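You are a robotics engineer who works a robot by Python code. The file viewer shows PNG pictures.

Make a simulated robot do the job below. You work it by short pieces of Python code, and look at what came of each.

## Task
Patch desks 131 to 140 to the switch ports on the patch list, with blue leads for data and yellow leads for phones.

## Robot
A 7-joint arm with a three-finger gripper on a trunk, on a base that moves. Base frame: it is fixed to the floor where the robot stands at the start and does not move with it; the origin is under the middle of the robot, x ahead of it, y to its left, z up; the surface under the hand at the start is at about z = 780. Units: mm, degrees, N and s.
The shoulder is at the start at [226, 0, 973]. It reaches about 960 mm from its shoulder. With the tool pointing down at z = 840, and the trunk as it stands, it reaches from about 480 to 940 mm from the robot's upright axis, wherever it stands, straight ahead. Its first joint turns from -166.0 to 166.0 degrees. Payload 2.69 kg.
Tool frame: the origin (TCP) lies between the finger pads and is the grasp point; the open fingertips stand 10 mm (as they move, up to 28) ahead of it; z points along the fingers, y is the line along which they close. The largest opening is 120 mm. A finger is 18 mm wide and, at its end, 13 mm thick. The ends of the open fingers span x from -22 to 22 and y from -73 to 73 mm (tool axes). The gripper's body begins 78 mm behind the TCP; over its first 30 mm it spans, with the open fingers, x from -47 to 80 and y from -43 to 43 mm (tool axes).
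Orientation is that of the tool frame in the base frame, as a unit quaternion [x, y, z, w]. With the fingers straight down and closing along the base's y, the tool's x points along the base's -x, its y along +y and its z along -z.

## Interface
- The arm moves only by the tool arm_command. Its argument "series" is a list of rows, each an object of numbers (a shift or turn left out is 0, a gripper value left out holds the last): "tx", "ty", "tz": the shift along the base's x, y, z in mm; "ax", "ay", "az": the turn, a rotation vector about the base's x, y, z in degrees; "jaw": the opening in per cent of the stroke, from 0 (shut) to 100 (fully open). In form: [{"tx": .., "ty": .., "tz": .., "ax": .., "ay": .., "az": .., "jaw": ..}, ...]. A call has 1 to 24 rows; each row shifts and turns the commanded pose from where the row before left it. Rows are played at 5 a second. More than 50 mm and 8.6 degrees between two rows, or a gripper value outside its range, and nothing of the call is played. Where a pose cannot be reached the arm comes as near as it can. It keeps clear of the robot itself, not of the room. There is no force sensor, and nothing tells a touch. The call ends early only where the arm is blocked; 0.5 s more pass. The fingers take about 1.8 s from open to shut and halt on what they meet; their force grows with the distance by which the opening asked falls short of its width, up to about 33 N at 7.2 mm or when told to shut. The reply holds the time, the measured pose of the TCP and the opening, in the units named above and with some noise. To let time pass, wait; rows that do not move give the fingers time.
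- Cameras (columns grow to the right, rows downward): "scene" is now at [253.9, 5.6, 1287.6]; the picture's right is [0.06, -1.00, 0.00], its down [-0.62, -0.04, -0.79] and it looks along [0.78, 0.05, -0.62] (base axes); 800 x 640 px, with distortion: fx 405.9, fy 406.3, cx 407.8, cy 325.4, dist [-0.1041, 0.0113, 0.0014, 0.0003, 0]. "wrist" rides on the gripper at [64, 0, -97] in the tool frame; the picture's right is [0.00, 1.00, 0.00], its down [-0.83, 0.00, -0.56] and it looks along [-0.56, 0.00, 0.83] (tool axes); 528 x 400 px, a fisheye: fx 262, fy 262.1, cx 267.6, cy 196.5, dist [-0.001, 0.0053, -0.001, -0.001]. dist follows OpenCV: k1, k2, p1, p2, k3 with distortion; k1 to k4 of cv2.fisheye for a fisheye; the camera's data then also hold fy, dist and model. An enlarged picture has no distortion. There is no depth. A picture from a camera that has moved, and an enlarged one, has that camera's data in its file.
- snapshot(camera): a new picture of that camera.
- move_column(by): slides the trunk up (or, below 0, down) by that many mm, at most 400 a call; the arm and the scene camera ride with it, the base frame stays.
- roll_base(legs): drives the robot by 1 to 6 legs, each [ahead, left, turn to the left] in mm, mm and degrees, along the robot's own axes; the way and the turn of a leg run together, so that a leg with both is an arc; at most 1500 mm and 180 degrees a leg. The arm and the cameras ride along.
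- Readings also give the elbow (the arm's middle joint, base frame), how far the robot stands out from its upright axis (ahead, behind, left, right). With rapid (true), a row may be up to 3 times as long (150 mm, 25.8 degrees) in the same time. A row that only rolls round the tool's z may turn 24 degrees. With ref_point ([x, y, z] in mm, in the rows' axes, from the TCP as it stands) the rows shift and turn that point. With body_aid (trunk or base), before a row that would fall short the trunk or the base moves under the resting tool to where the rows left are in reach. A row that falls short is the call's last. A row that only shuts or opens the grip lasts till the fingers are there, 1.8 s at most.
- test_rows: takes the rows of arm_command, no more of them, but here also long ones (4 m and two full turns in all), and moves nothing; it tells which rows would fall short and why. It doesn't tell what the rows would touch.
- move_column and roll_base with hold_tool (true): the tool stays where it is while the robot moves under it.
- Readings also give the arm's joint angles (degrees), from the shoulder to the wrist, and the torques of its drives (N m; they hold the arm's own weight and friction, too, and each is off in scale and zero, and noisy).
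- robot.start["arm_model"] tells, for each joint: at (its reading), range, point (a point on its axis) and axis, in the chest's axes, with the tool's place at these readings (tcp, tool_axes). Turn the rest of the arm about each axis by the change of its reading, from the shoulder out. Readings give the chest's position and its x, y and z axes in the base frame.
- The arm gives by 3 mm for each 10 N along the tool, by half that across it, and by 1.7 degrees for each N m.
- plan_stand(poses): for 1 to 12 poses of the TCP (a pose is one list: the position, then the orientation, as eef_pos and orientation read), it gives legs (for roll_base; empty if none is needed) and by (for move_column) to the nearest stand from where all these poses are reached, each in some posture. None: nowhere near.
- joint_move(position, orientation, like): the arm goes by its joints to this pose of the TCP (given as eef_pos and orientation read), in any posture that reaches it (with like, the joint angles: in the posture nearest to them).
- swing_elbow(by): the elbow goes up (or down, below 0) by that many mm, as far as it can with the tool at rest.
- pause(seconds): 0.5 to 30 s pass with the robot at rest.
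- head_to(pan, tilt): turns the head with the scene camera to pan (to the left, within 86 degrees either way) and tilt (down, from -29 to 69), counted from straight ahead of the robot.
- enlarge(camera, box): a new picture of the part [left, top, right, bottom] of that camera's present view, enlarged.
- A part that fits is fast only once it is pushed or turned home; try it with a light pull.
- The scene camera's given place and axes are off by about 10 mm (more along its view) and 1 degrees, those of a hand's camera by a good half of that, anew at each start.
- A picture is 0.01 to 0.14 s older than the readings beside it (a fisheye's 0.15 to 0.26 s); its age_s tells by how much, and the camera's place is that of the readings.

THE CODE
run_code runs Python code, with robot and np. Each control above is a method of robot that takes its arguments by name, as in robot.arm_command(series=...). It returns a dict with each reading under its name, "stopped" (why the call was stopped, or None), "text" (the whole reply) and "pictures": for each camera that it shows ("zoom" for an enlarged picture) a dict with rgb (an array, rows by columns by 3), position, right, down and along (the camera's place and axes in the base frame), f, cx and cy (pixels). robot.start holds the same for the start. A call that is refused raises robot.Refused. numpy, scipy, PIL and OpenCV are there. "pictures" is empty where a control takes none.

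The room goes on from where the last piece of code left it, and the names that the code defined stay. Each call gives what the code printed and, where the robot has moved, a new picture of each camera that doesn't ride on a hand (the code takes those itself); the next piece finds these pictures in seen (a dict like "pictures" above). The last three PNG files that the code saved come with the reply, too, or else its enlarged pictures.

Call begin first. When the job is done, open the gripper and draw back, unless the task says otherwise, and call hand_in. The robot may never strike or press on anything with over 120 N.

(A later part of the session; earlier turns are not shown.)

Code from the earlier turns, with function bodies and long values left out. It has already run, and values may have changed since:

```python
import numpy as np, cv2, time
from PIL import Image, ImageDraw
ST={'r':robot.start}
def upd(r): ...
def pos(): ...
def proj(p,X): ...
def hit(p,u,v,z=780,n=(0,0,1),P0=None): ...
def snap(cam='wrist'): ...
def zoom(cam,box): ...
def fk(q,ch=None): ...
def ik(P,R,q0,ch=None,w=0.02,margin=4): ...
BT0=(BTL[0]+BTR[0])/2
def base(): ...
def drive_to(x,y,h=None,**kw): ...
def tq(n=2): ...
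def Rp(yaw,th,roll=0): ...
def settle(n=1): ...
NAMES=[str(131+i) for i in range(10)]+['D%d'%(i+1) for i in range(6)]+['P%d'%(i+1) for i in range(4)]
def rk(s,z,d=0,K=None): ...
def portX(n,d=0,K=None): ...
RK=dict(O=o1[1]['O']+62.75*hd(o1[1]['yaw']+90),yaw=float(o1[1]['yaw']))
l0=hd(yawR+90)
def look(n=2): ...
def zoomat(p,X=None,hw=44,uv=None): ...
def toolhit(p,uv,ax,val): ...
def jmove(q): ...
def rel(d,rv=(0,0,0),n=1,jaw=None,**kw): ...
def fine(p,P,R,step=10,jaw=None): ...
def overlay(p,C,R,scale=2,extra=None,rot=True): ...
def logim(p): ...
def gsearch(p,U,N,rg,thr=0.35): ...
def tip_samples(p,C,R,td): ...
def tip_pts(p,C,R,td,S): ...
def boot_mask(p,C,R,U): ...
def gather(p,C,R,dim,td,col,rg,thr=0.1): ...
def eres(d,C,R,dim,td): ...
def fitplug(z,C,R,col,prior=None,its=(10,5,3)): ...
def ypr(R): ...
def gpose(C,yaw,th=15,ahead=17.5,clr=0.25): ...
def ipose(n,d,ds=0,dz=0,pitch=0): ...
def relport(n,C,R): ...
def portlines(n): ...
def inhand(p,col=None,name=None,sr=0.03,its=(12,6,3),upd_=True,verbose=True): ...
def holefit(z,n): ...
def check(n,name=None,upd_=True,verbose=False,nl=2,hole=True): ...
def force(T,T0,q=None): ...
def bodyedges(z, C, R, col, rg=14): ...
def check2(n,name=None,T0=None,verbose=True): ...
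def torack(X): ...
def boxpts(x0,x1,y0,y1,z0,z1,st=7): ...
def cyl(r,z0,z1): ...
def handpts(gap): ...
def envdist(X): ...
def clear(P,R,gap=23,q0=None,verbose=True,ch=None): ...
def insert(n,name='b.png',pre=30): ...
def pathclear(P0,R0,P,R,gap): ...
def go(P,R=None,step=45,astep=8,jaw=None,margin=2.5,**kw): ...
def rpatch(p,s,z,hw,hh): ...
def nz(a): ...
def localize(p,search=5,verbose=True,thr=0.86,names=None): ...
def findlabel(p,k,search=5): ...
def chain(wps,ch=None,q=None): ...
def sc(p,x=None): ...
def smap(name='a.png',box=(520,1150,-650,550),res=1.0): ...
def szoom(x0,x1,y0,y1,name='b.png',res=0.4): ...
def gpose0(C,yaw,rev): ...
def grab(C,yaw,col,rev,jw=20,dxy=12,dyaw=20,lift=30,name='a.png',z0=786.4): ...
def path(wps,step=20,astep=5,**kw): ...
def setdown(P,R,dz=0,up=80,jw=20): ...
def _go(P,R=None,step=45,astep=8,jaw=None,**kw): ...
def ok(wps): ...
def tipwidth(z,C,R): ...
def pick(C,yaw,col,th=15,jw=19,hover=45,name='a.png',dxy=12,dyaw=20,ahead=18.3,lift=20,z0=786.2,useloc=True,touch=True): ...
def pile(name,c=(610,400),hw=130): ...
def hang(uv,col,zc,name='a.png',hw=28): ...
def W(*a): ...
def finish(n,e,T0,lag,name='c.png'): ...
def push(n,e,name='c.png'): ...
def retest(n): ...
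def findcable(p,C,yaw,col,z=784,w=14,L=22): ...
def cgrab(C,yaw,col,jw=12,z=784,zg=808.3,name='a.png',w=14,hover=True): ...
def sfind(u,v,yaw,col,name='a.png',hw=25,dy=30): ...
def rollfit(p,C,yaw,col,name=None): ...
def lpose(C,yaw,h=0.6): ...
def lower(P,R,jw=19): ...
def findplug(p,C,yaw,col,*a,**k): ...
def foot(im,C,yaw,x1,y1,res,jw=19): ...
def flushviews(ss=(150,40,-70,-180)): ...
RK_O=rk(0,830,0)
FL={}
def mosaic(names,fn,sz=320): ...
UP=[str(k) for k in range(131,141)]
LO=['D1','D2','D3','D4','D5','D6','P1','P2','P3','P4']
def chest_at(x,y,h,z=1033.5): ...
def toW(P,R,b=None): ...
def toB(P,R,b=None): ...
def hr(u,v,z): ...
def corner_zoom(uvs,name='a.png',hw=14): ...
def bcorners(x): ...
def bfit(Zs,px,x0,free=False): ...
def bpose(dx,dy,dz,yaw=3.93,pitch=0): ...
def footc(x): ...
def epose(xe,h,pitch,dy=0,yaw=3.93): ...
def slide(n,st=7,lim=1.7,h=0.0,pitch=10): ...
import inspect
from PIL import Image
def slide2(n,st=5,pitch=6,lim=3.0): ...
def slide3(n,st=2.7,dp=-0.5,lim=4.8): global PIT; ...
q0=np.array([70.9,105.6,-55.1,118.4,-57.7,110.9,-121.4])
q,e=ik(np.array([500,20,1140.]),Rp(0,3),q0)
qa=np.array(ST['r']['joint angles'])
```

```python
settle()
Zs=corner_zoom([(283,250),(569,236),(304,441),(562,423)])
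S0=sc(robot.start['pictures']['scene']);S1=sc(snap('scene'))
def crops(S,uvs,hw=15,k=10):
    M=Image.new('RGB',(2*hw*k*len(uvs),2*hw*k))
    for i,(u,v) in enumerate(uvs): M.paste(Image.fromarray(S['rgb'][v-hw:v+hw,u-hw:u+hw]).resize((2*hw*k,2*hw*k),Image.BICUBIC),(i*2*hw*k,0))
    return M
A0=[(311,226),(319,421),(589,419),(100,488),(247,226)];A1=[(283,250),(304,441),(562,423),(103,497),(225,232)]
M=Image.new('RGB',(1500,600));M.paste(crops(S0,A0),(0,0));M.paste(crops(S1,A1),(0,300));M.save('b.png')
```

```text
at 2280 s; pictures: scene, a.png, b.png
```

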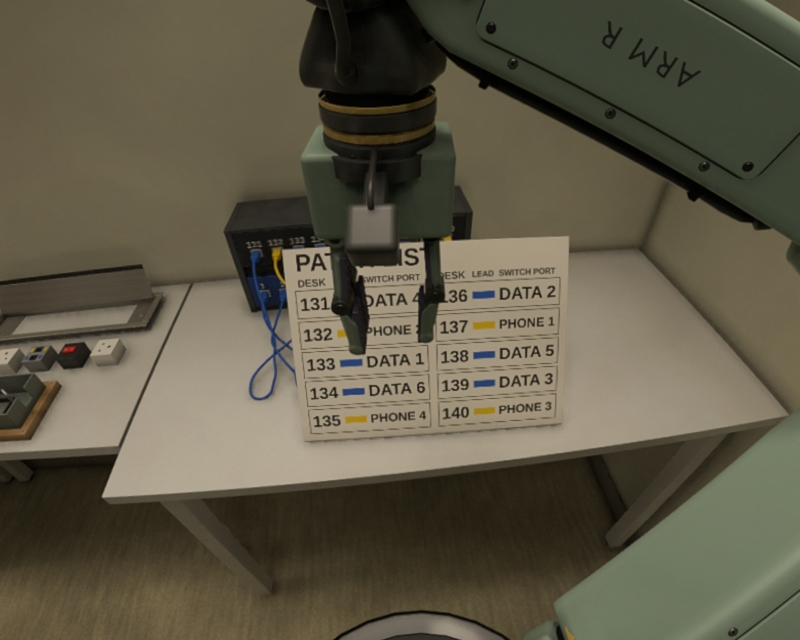

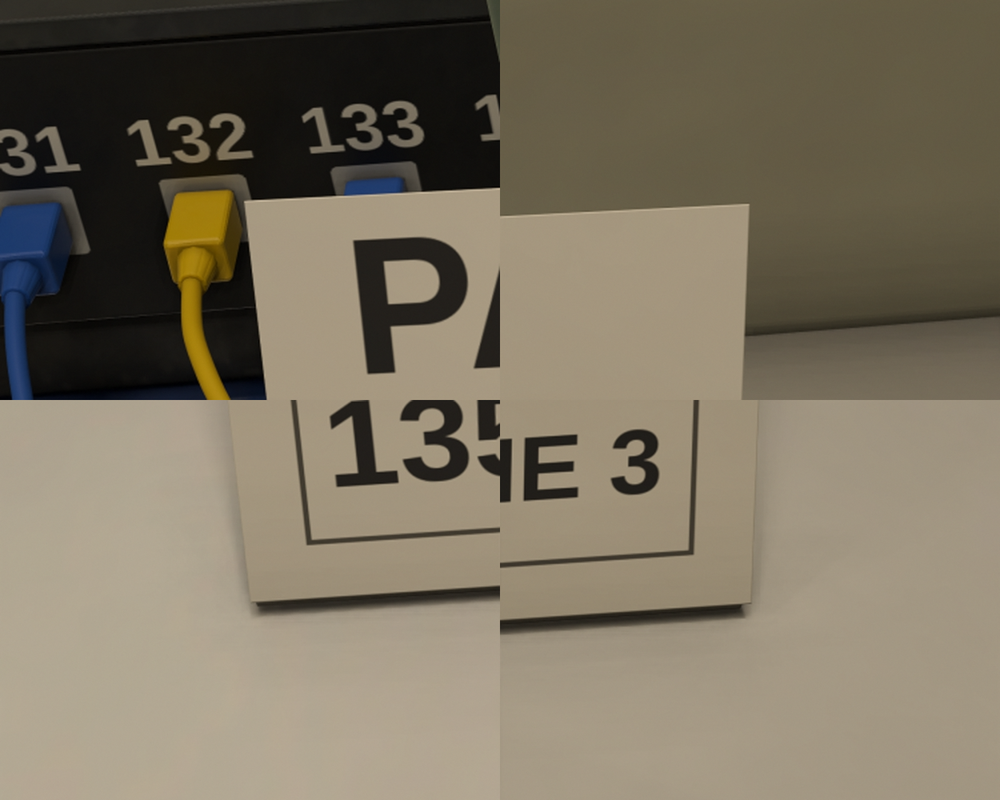

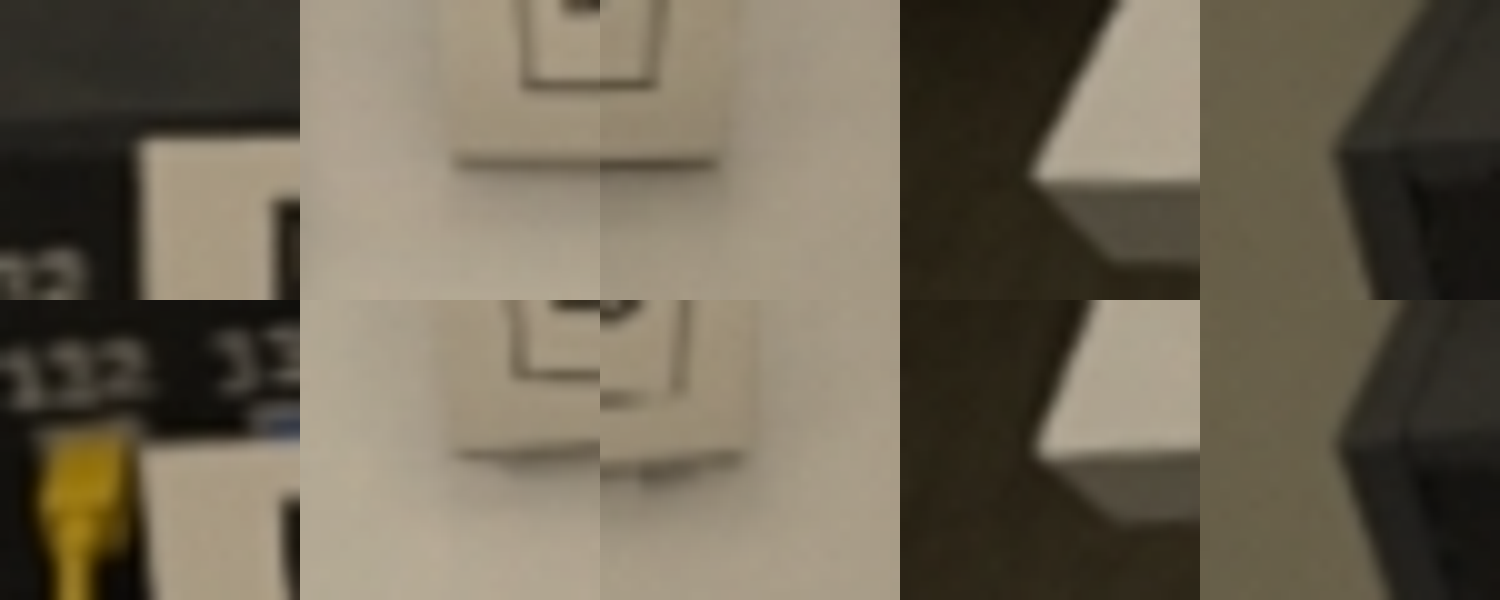

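```python
x=bfit(Zs,[(246,202),(749,205),(251,602),(751,603)],[765,-12,1044,4]);print('offset',(np.array(x[:3])-BT0).round(1));BX=x
c0=[(138,135),(448,158),(725,158),(1028,180),(1333,148)];c1=[(138,445),(452,453),(748,453),(1032,457),(1335,445)]
Zz=[1041.5,782,782,780,981]
for i,n in enumerate(['board TL','board BL','board BR','table','rack']):
    a=hit(S0,A0[i][0]-15.5+(c0[i][0]-300*i)/10,A0[i][1]-15.5+c0[i][1]/10,Zz[i]);b=hit(S1,A1[i][0]-15.5+(c1[i][0]-300*i)/10,A1[i][1]-15.5+(c1[i][1]-300)/10,Zz[i])
    print(n,a.round(1),b.round(1),(b-a).round(1))
```

```text
[ 765.49  -16.67 1043.6     4.42] res px [ 1.4 -4.1  1.9  2.5 -0.2  4.5 -3.5 -2.7]
offset [-40.4  -1.9   2. ]
board TL [ 799.1  198.6 1041.5] [ 755.2  196.5 1041.5] [-43.9  -2.2   0. ]
board BL [643.6 186.8 782. ] [602.4 182.6 782. ] [-41.1  -4.2   0. ]
board BR [ 668.3 -234.8  782. ] [ 634.2 -237.5  782. ] [-34.1  -2.7   0. ]
table [494.6 482.3 780. ] [494.7 482.  780. ] [ 0.1 -0.3  0. ]
rack [925.8 366.1 981. ] [923.8 365.  981. ] [-1.9 -1.1  0. ]
at 2280 s; pictures: none, as the robot has not moved
```

```python
w=W((535,15,1020,9,5),(570,15,900,9,15),(588,15,830,9,15))
assert ok(w+W((590,15,803,9,15),(635,18,803,9,15)))
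path(w,step=25,jaw=100)
p=look() if False else None
settle();p=snap();print(p['tcp'],ST['r']['joint angles'],ST['r']['elbow'])
Image.fromarray(p['rgb']).resize((1056,800)).save('w.png')
```

```text
every row is in reach
[587.6  15.1 829.4] [70.0, 94.0, -86.5, 142.2, -98.2, 82.2, -115.5] [385.2, -325.6, 1059.2]
at 2284 s; pictures: scene, w.png
```

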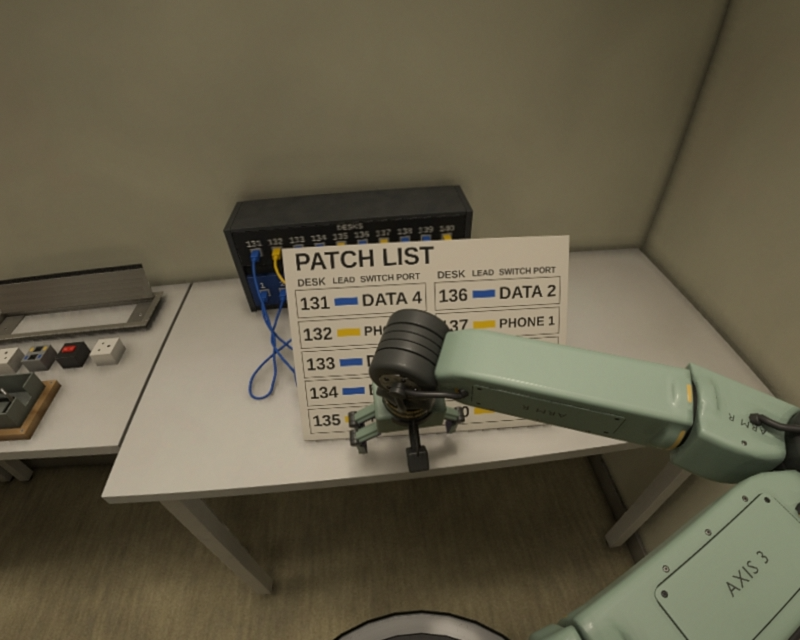

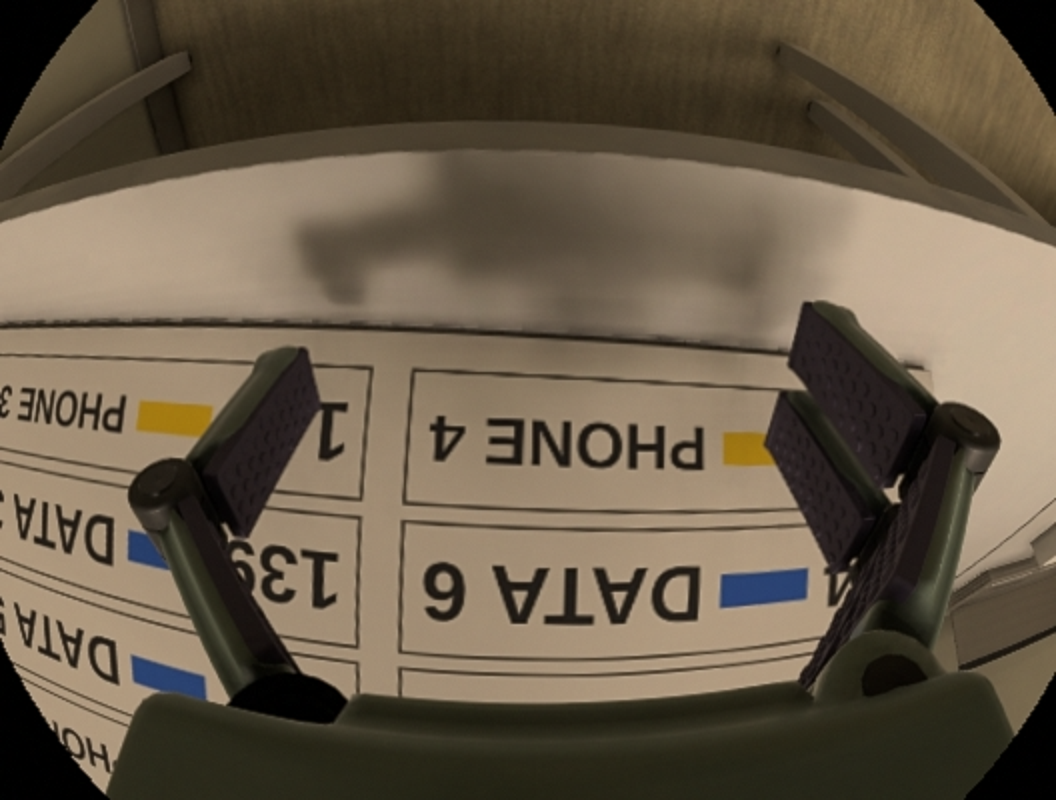

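```python
print([hit(p,u/2,v/2,783).round(1) for u,v in [(250,324),(600,335),(780,353)]])
fine(p,[592,15,804],Rp(9,15),step=7)
rel([3,0.2,0],n=2)
T0,p=tq(3);print(pos(),T0.round(2))
import cv2
def edge_v(p):
    g=p['rgb'].astype(float).mean(2);out=[]
    for u in (190,330):
        c=g[120:260,u-3:u+4].mean(1);out.append(c)
    return out
S1=sc(snap('scene'));tpl=S1['rgb'][244:275,276:330].copy()
def bshift():
    S=sc(snap('scene'));o=[]
    for (u,v,U,V) in [(292,252,332,272),(505,240,560,262)]:
        t=S1['rgb'][v:V,u:U] if u<400 else S1['rgb'][262:300,520:566]
        u0,v0=(u,v) if u<400 else (520,262)
        m=cv2.matchTemplate(S['rgb'][v0-25:v0+t.shape[0]+8,u0-10:u0+t.shape[1]+10],t,cv2.TM_CCOEFF_NORMED);j,i=np.unravel_index(m.argmax(),m.shape);o.append((int(i-10),int(j-25)))
    return o
for i in range(6):
    rel([4,0.3,0],n=2);T,p=tq(1);print(pos().round(1),(T-T0).round(2),bshift())
    if np.abs(T-T0)[:4].max()>6: break
Image.fromarray(p['rgb']).resize((1056,800)).save('w.png')
```

```text
[array([622.9, -80.4, 783. ]), array([611.7,  38.8, 783. ]), array([607.9, 105.6, 783. ])]
[596.5  15.9 804.4] [ 1.54 19.65  6.23  0.07 -0.48 -0.33  0.09]
[600.8  17.3 804.4] [ 0.14 -0.21  0.13 -0.26 -0.05 -0.02 -0.  ] [(0, 0), (0, 0)]
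[603.5  16.1 805. ] [-0.35 -0.26  0.44 -0.88 -0.67 -0.51 -0.05] [(0, 0), (0, -1)]
[605.5  18.  806. ] [-0.16 -0.26 -0.22 -1.48 -0.88 -0.53  0.01] [(0, -1), (-1, -1)]
[609.5  17.5 807.3] [-0.44 -0.55 -0.22 -1.35 -0.9  -0.68 -0.02] [(1, -2), (-2, -2)]
[613.5  17.9 808.7] [-0.41 -0.75 -0.58 -1.78 -0.97 -0.69 -0.04] [(1, -3), (-2, -4)]
[618.   16.4 806. ] [-0.05 -0.48 -0.85 -1.62 -1.04 -0.43  0.02] [(1, -5), (-3, -5)]
at 2294 s; pictures: scene, w.png
```

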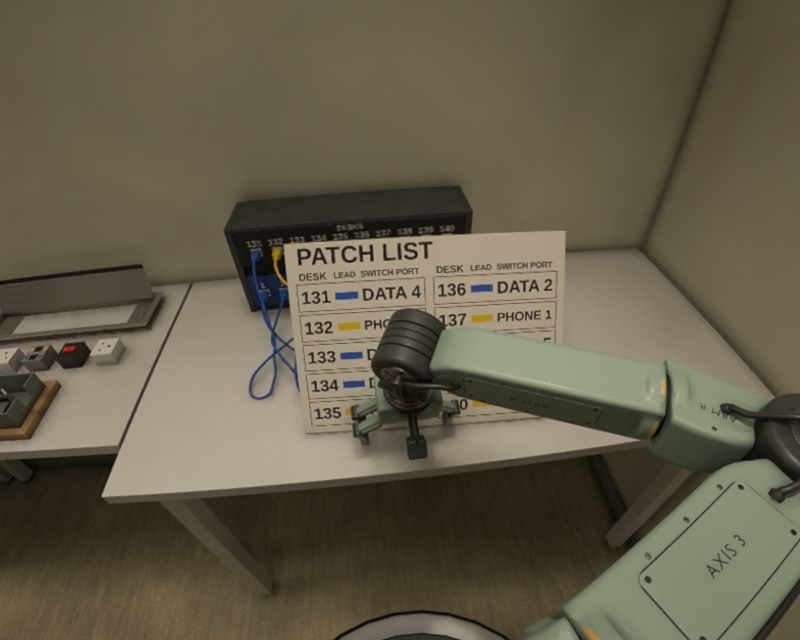

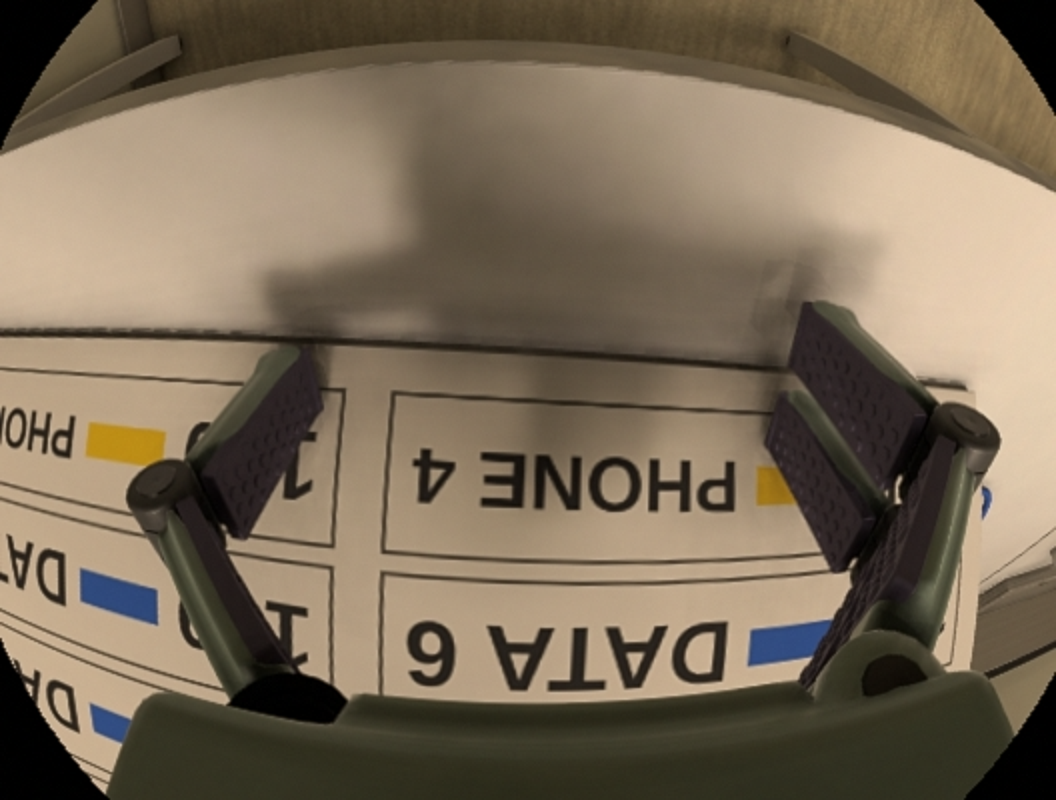

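```python
for i in range(3):
    rel([3.5,0.3,0],n=2);T,p=tq(1);print(pos().round(1),(T-T0).round(2),bshift())
    if np.abs(T-T0)[:4].max()>4: break
rel([-8,-0.6,1],n=4);T,p=tq(1);print(pos().round(1),(T-T0).round(2),bshift())
rel([-22,-1.6,10],n=4);T,p=tq(1);print(pos().round(1),(T-T0).round(2),bshift())
w=W((570,15,900,9,15),(535,15,1020,5,5),(510,20,1130,0,3));assert ok(w);path(w,step=25)
settle();print(bshift())
```

```text
[620.8  18.2 808.4] [-0.3  -0.68 -1.46 -1.9  -0.81 -0.41  0.04] [(2, -6), (-4, -7)]
[624.4  17.6 806.9] [ 0.44 -0.22 -0.57 -1.83 -1.05 -0.18  0.01] [(2, -7), (-4, -8)]
[627.2  18.9 807.4] [-0.3  -0.23 -0.56 -1.84 -0.97 -0.52  0.05] [(2, -9), (-5, -9)]
[622.4  16.9 804.6] [ 0.06  0.39  0.33 -0.17 -0.02 -0.04 -0.01] [(1, -8), (-5, -9)]
[601.9  16.4 815.7] [ 0.08 -0.01  0.11 -0.47 -0.04 -0.05 -0.  ] [(1, -8), (-5, -9)]
every row is in reach
[(10, -11), (-4, -11)]
at 2306 s; pictures: scene
```

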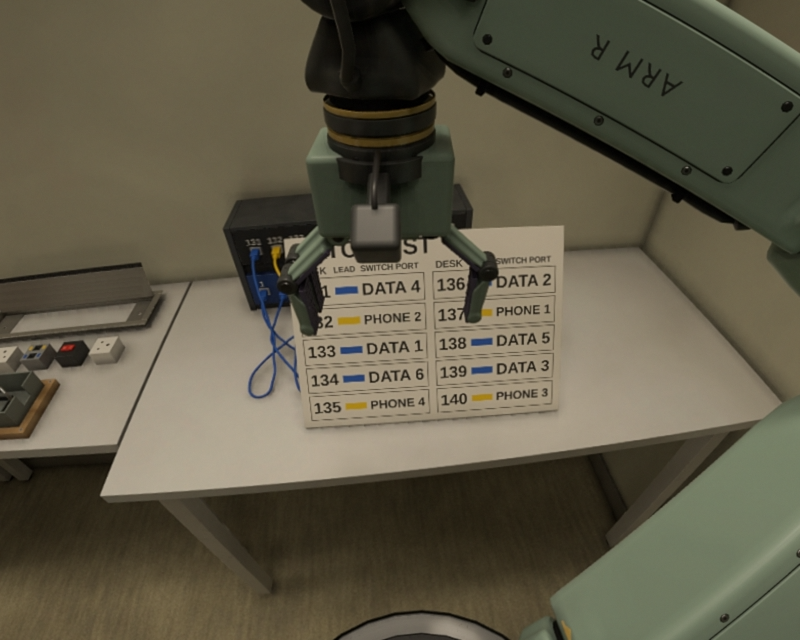

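```python
settle()
Zs=corner_zoom([(285,239),(563,226),(305,428),(557,409)])
```

```text
at 2307 s; pictures: scene, a.png
```

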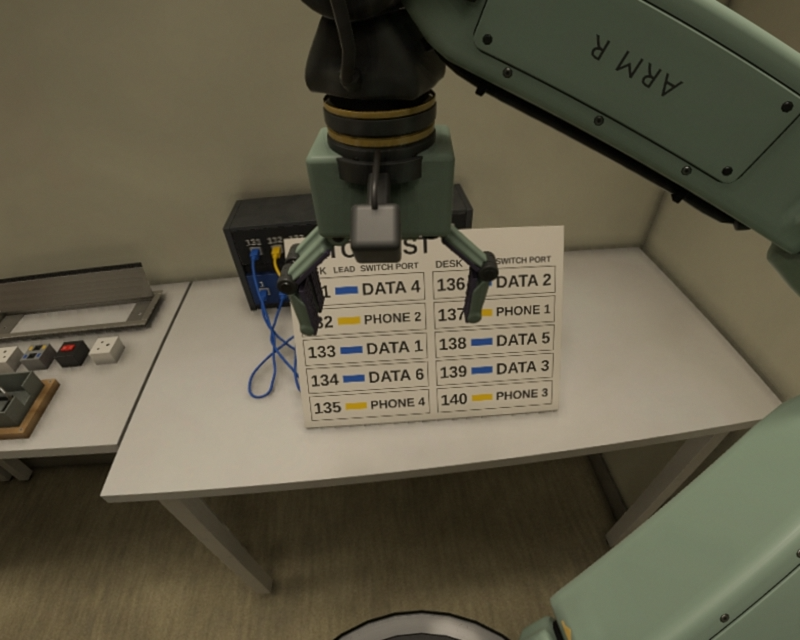

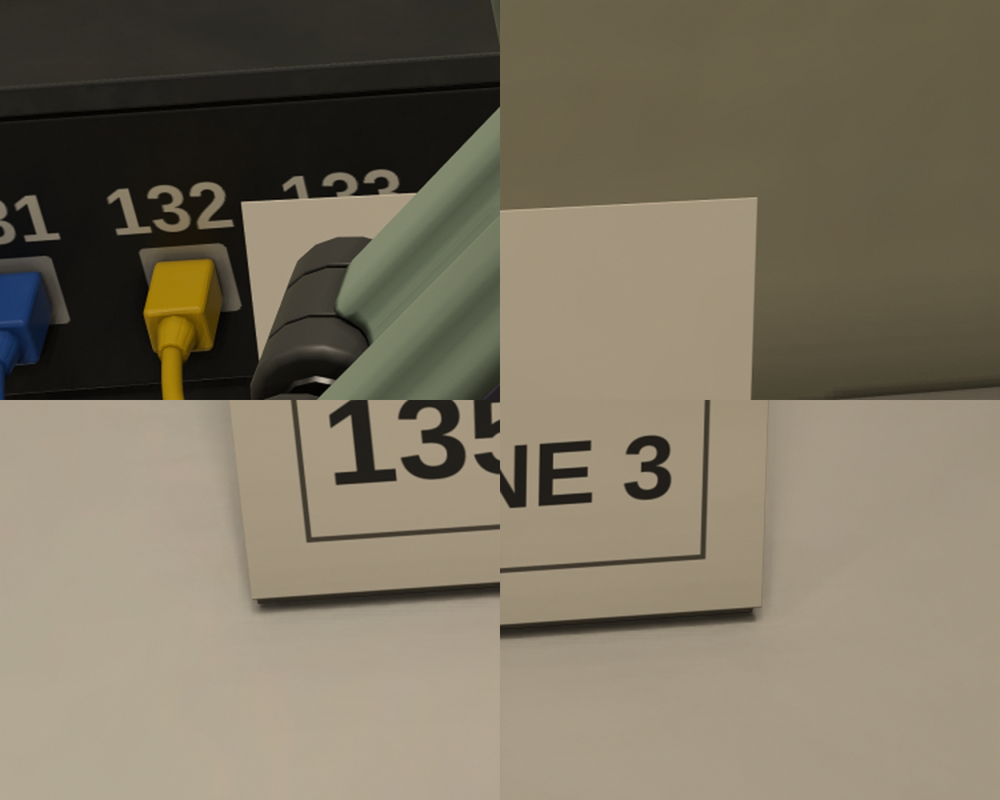

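```python
x=bfit(Zs,[(242,202),(757,198),(253,599),(761,606)],[790,-12,1044,4]);print('offset',(np.array(x[:3])-BT0).round(1),'yaw change',round(x[3]-3.93,1));BX=x
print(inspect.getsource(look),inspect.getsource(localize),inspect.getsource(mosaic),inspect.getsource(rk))
yr=RK['yaw']
for b in [(200,-60,0),(200,0,0)]:
    print(b)
    chain([(np.array([700,20,1130.]),Rp(-40,5))]+[(rk(s,1075,30),Rp(yr-90,0)) for s in (150,40,-70,-180)],ch=chest_at(*b))
```

```text
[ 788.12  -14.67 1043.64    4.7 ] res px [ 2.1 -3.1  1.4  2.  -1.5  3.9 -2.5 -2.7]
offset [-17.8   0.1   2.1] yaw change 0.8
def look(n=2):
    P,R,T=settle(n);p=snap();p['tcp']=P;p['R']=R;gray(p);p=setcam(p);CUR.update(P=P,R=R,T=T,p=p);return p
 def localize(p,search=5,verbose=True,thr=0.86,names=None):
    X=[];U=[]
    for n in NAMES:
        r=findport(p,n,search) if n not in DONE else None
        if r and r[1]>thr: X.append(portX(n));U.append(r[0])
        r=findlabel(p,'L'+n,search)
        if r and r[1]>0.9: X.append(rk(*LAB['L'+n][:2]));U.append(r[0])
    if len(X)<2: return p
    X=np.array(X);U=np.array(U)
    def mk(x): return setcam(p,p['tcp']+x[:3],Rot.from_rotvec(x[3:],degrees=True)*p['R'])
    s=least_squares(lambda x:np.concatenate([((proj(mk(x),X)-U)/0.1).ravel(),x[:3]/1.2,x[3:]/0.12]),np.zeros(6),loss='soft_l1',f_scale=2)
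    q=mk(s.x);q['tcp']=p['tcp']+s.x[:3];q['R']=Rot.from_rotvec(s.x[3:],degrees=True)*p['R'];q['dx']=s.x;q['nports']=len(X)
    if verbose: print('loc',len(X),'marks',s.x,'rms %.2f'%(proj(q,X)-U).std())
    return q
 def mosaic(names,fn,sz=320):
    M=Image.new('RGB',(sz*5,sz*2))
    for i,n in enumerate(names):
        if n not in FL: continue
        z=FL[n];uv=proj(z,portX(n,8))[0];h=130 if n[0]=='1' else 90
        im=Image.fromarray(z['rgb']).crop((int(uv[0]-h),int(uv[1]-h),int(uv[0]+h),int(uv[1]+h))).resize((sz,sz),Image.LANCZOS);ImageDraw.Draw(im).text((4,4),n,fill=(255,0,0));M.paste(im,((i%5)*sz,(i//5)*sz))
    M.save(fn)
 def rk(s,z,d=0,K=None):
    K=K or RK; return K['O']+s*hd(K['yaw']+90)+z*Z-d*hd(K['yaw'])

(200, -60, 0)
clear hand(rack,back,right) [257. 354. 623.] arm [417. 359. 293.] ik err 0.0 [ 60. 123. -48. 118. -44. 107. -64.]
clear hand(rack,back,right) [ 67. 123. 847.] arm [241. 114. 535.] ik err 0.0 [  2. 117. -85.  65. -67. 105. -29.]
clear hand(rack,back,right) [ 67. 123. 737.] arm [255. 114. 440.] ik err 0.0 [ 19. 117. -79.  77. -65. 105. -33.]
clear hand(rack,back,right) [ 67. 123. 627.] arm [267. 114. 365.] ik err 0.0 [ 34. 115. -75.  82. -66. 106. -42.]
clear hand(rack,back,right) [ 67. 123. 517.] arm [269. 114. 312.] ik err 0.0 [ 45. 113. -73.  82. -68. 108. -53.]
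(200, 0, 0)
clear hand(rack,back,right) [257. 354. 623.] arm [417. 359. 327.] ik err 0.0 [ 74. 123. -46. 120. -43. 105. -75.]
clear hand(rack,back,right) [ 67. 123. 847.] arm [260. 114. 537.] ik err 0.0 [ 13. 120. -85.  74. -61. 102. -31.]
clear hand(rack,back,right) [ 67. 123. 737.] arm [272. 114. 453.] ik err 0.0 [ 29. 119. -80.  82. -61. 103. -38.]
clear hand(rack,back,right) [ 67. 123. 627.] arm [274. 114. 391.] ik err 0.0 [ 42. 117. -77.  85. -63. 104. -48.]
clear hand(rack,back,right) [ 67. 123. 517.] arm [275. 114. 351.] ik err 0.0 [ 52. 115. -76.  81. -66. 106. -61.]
at 2307 s; pictures: none, as the robot has not moved
```

```python
drive_to(200,-40,0)
w=[(np.array([760,40,1125.]),Rp(-45,3)),(rk(150,1110,40),Rp(yr-90,0))];assert ok(w);path(w,step=30,jaw=100)
FL.clear();V=[]
ss=(150,40,-70,-180)
for s in ss:
    w=[(rk(s,1075,35),Rp(yr-90,0))];assert ok(w);go(*w[0],step=30,jaw=100);p=localize(look(),verbose=True);V.append(p)
    for n in NAMES:
        sn=(portX(n)-RK_O)@l0;sc_=(p['position']-RK_O)@l0;ds=sc_-sn
        lo,hi=((15,125) if n[0]=='1' else (35,145))
        if lo<=ds<hi or (s==ss[0] and ds>=hi) or (s==ss[0] and ds<lo and sn>sc_-lo) or (s==ss[-1] and ds>=hi): FL[n]=zoomat(p,portX(n,8),44)
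print(sorted(FL))
mosaic(UP,'up.png');mosaic(LO,'lo.png')
M=Image.new('RGB',(1056,800))
for i,p in enumerate(V): M.paste(Image.fromarray(p['rgb']),((i%2)*528,(i//2)*400))
M.save('v.png')
```

```text
base [194.8 -38.5   0.1] []
every row is in reach
every row is in reach
every row is in reach
every row is in reach
every row is in reach
['131', '132', '133', '134', '135', '136', '137', '138', '139', '140', 'D1', 'D2', 'D3', 'D4', 'D5', 'D6', 'P1', 'P2', 'P3', 'P4']
at 2322 s; pictures: scene, up.png, lo.png, v.png
```

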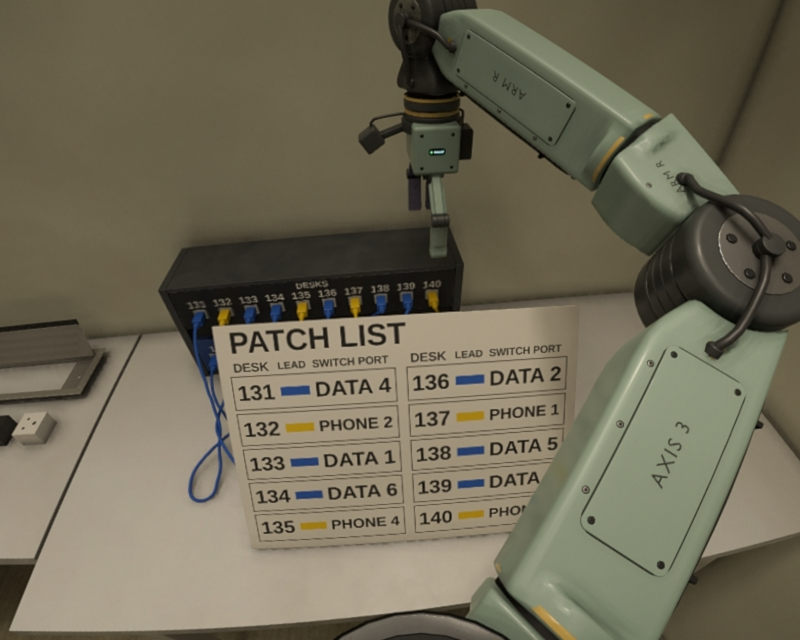

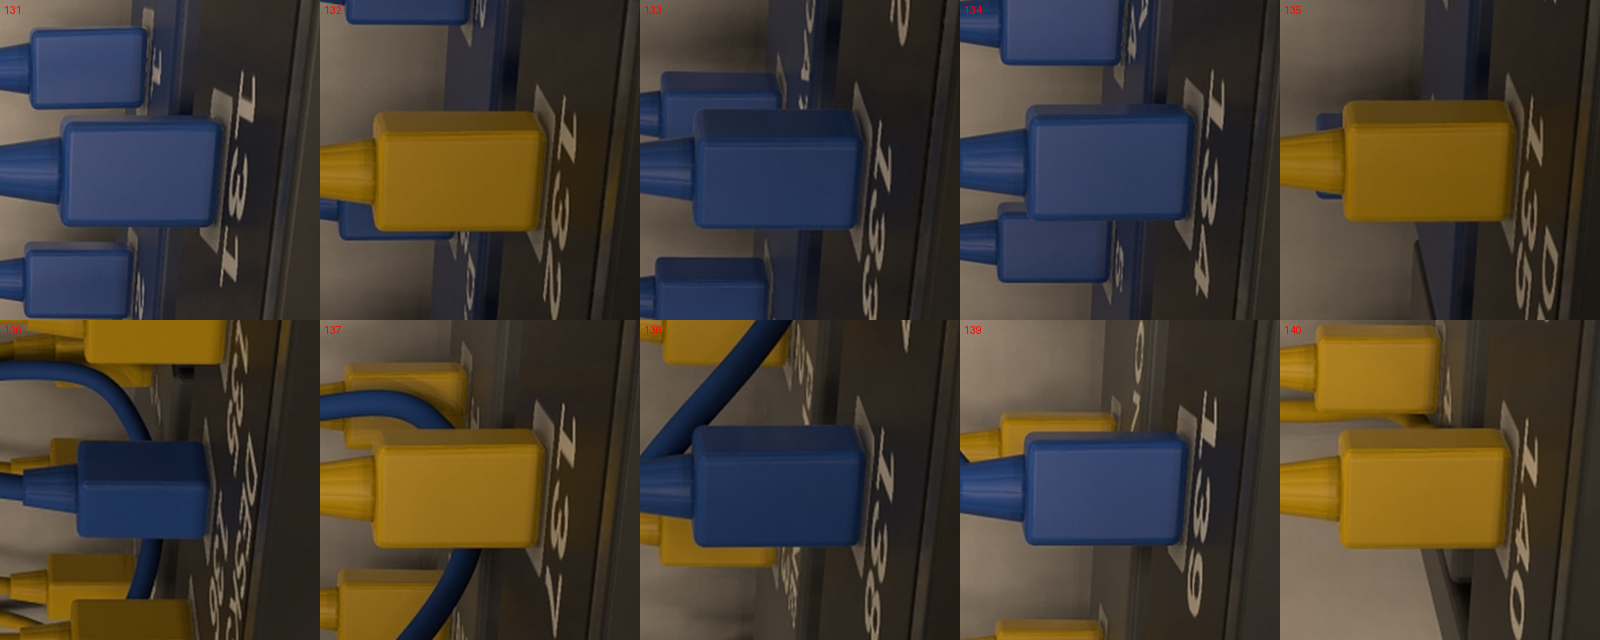

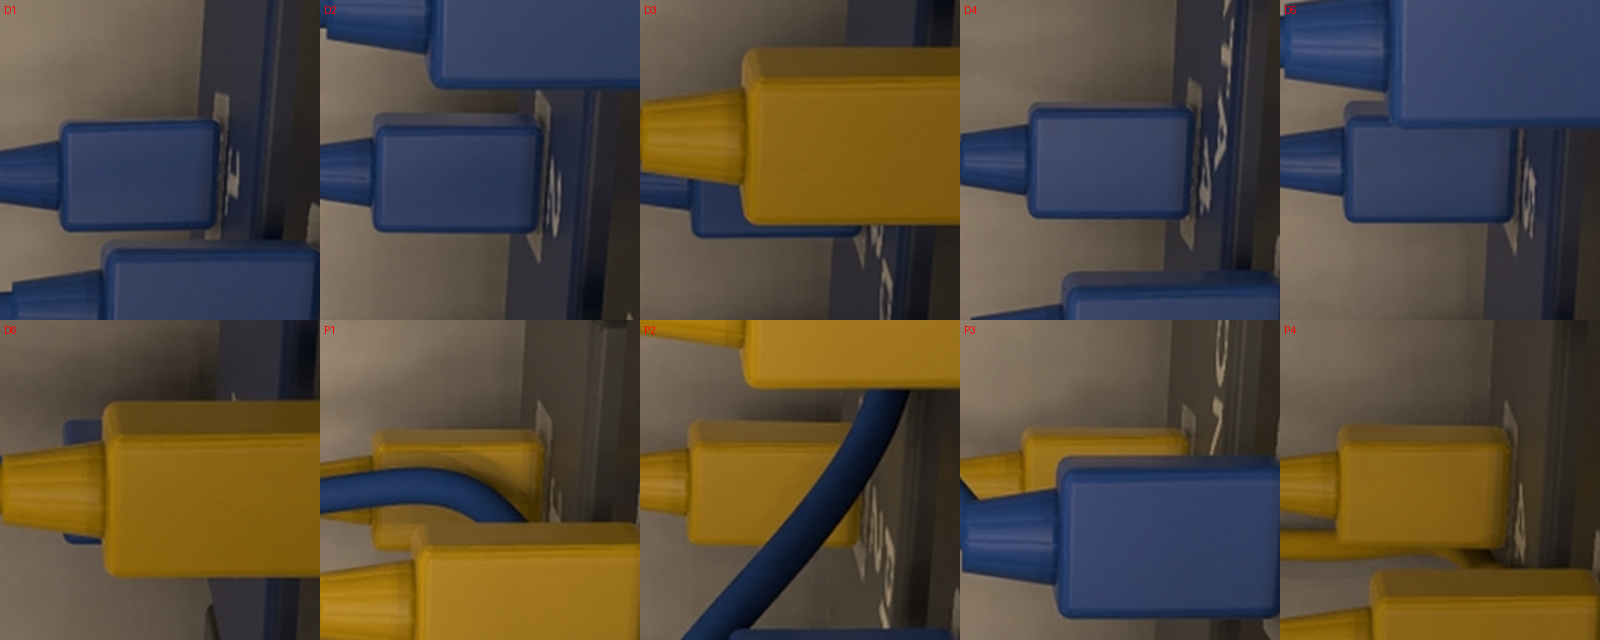

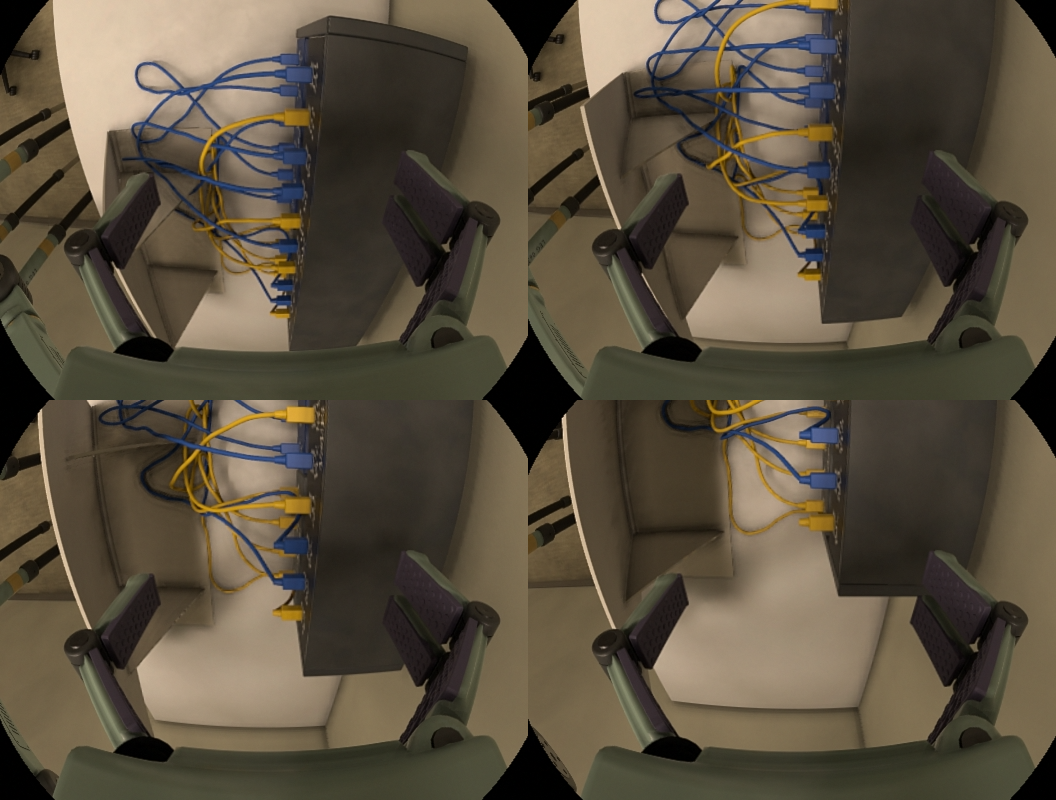

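```python
M=Image.new('RGB',(1600,800));i=0
for s,ns in [(-95,['136','D6']),(-40,['136','D6']),(20,['D6','D3']),(75,['D3','D6'])]:
    w=[(rk(s,1075,35),Rp(yr-90,0))];assert ok(w);go(*w[0],step=30,jaw=100);p=look()
    for j,n in enumerate(ns):
        try:
            z=zoomat(p,portX(n,8),44);uv=proj(z,portX(n,8))[0];h=130 if n[0]=='1' else 100
            im=Image.fromarray(z['rgb']).crop((int(uv[0]-h),int(uv[1]-h),int(uv[0]+h),int(uv[1]+h))).resize((400,400),Image.LANCZOS);ImageDraw.Draw(im).text((4,4),n,fill=(255,0,0));M.paste(im,(i*400,j*400))
        except Exception as e: print(n,e)
    i+=1
M.save('a.png')
```

```text
every row is in reach
every row is in reach
every row is in reach
every row is in reach
at 2330 s; pictures: scene, a.png
```

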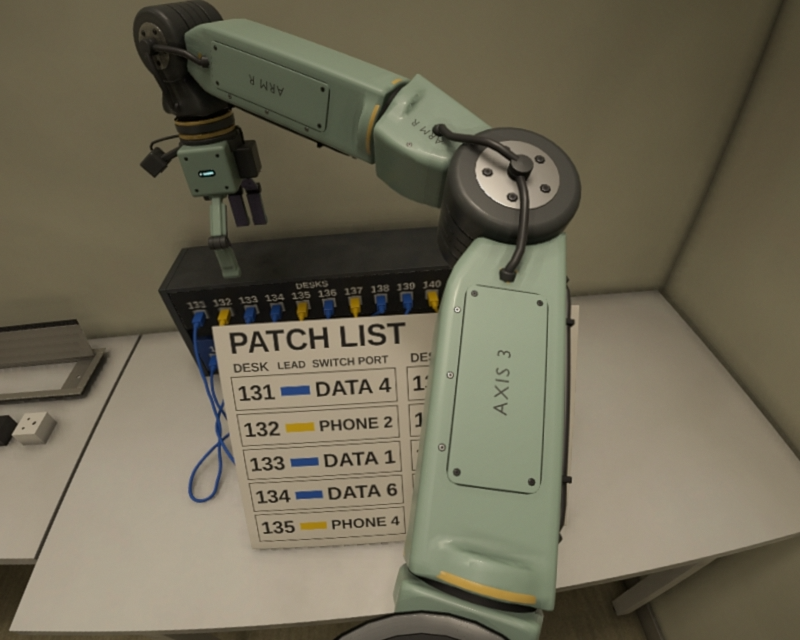

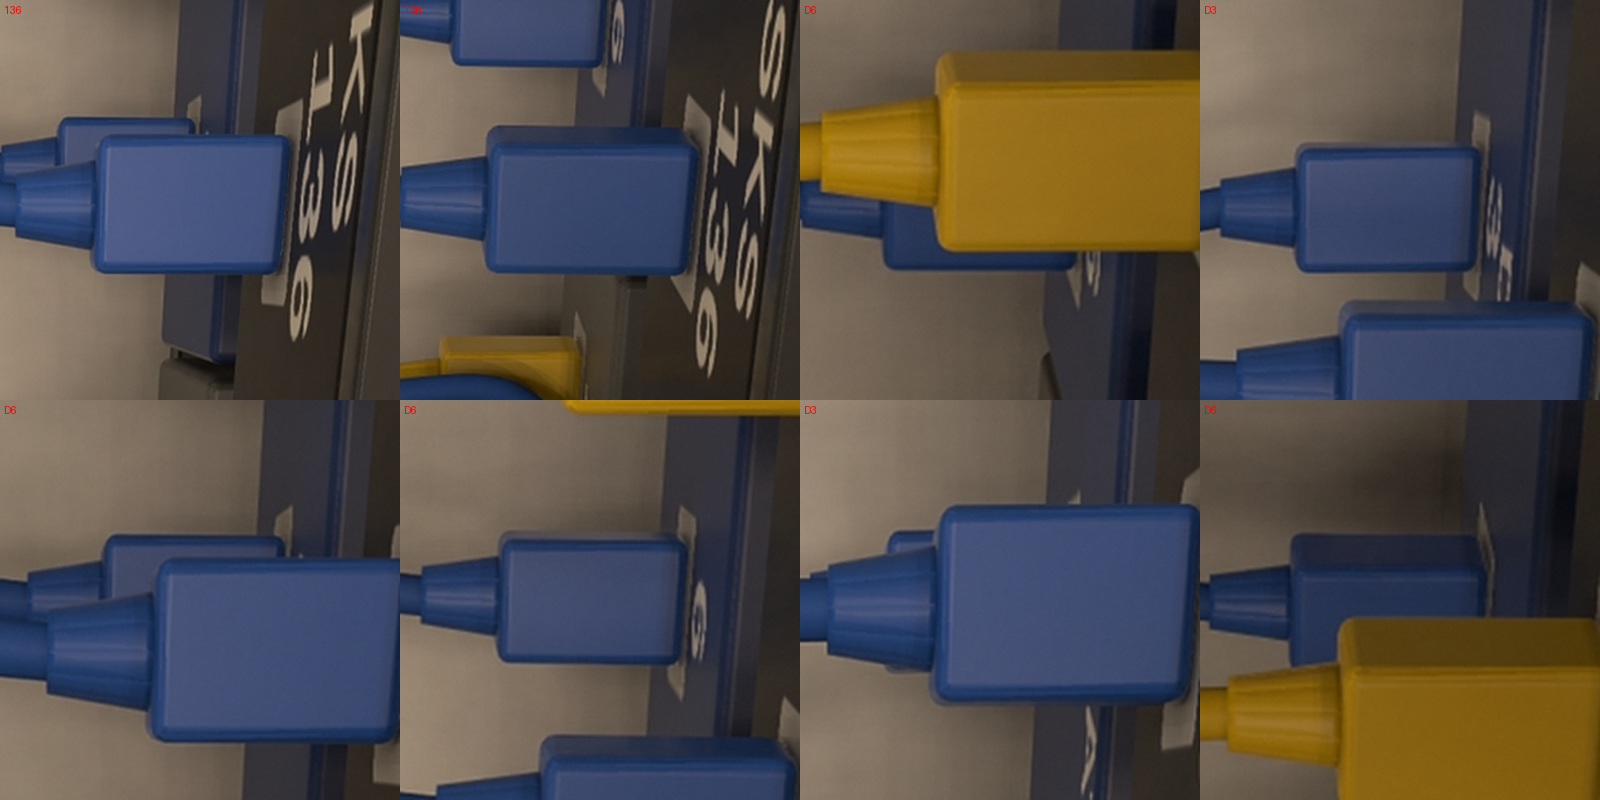

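```python
w=[(rk(60,1120,45),Rp(yr-90,0)),(np.array([780,20,1130.]),Rp(-45,3)),(np.array([700,-60,1135.]),Rp(0,3))];assert ok(w);path(w,step=30,jaw=100)
drive_to(12,-5,0)
w=W((520,-130,1135,0,3));assert ok(w);path(w,step=30,jaw=100)
settle();Sa=snap('scene');upd(robot.pause(seconds=20));Sb=snap('scene')
t=Sa['rgb'][380:420,312:400];m=cv2.matchTemplate(Sb['rgb'][370:430,302:410],t,cv2.TM_CCOEFF_NORMED);print('board shift px',np.array(np.unravel_index(m.argmax(),m.shape))-10,m.max())
print(ST['r']['text'])
z=zoom('scene',[200,170,600,490]);Image.fromarray(z['rgb']).save('a.png')
```

```text
every row is in reach
base [15.4 -7.1  0.2] []
every row is in reach
board shift px [0 0] 0.99945056
time: 2359.0
eef_pos: [519.1, -128.6, 1135.8]
orientation: [0.0, 1.0, -0.001, 0.026]
finger_gap: 120.3
joint angles: [88.6, 111.2, -44.3, 114.2, -49.7, 115.5, -135.3]
joint torques: [1.88, 19.23, 4.62, -3.56, -0.19, -0.16, 0.06]
elbow: [272.3, -333.6, 1184.9]
trunk travel left (down, up): [-608.0, 6.0]
robot x, y, heading: [13.1, -3.5, 0.1]
stands out: [549.0, 306.0, 306.0, 401.0]
chest position: [139.5, -6.6, 1029.6]
chest axes: [[1.0, 0.0045, 0.0], [-0.0045, 1.0, 0.0], [0.0, 0.0, 1.0]]
head pan, tilt: [-0.1, 42.0]
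at 2359 s; pictures: scene, a.png
```

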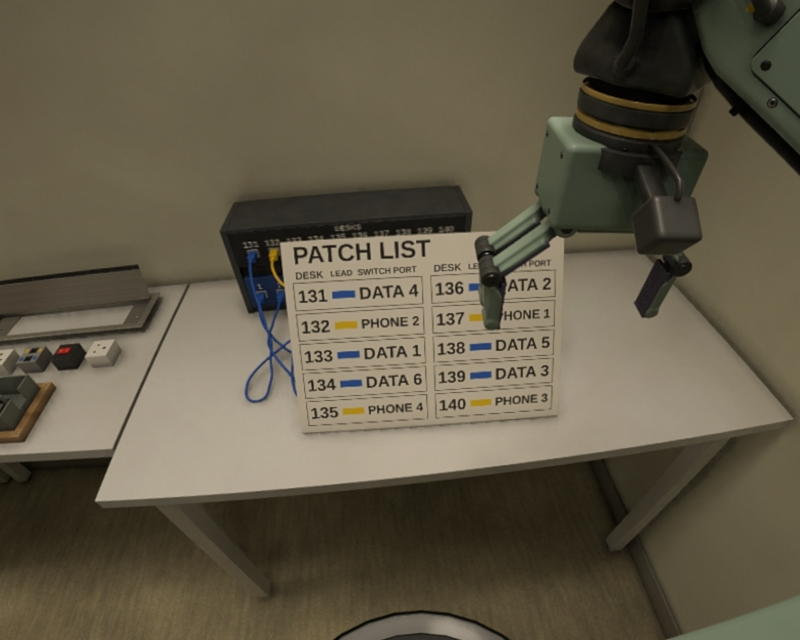

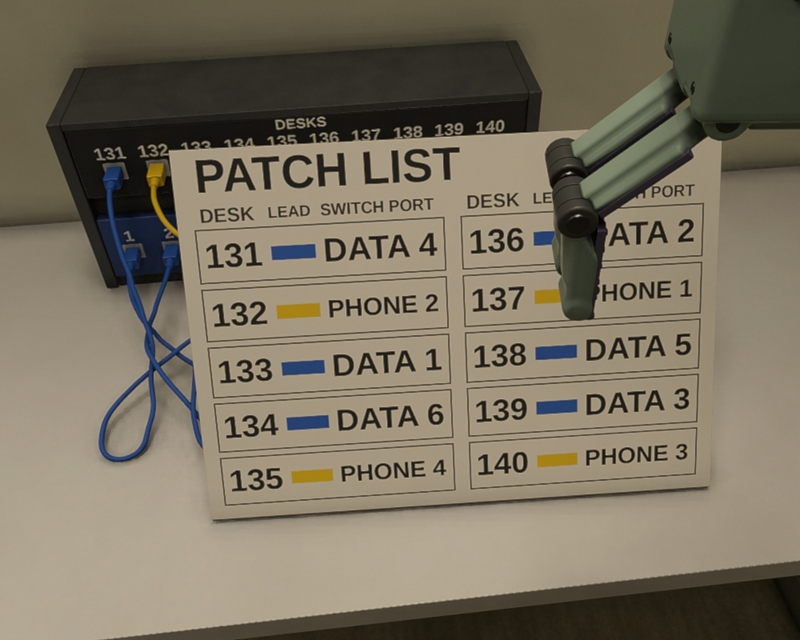

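Request:
hand_in()

```text
Handed in.
```

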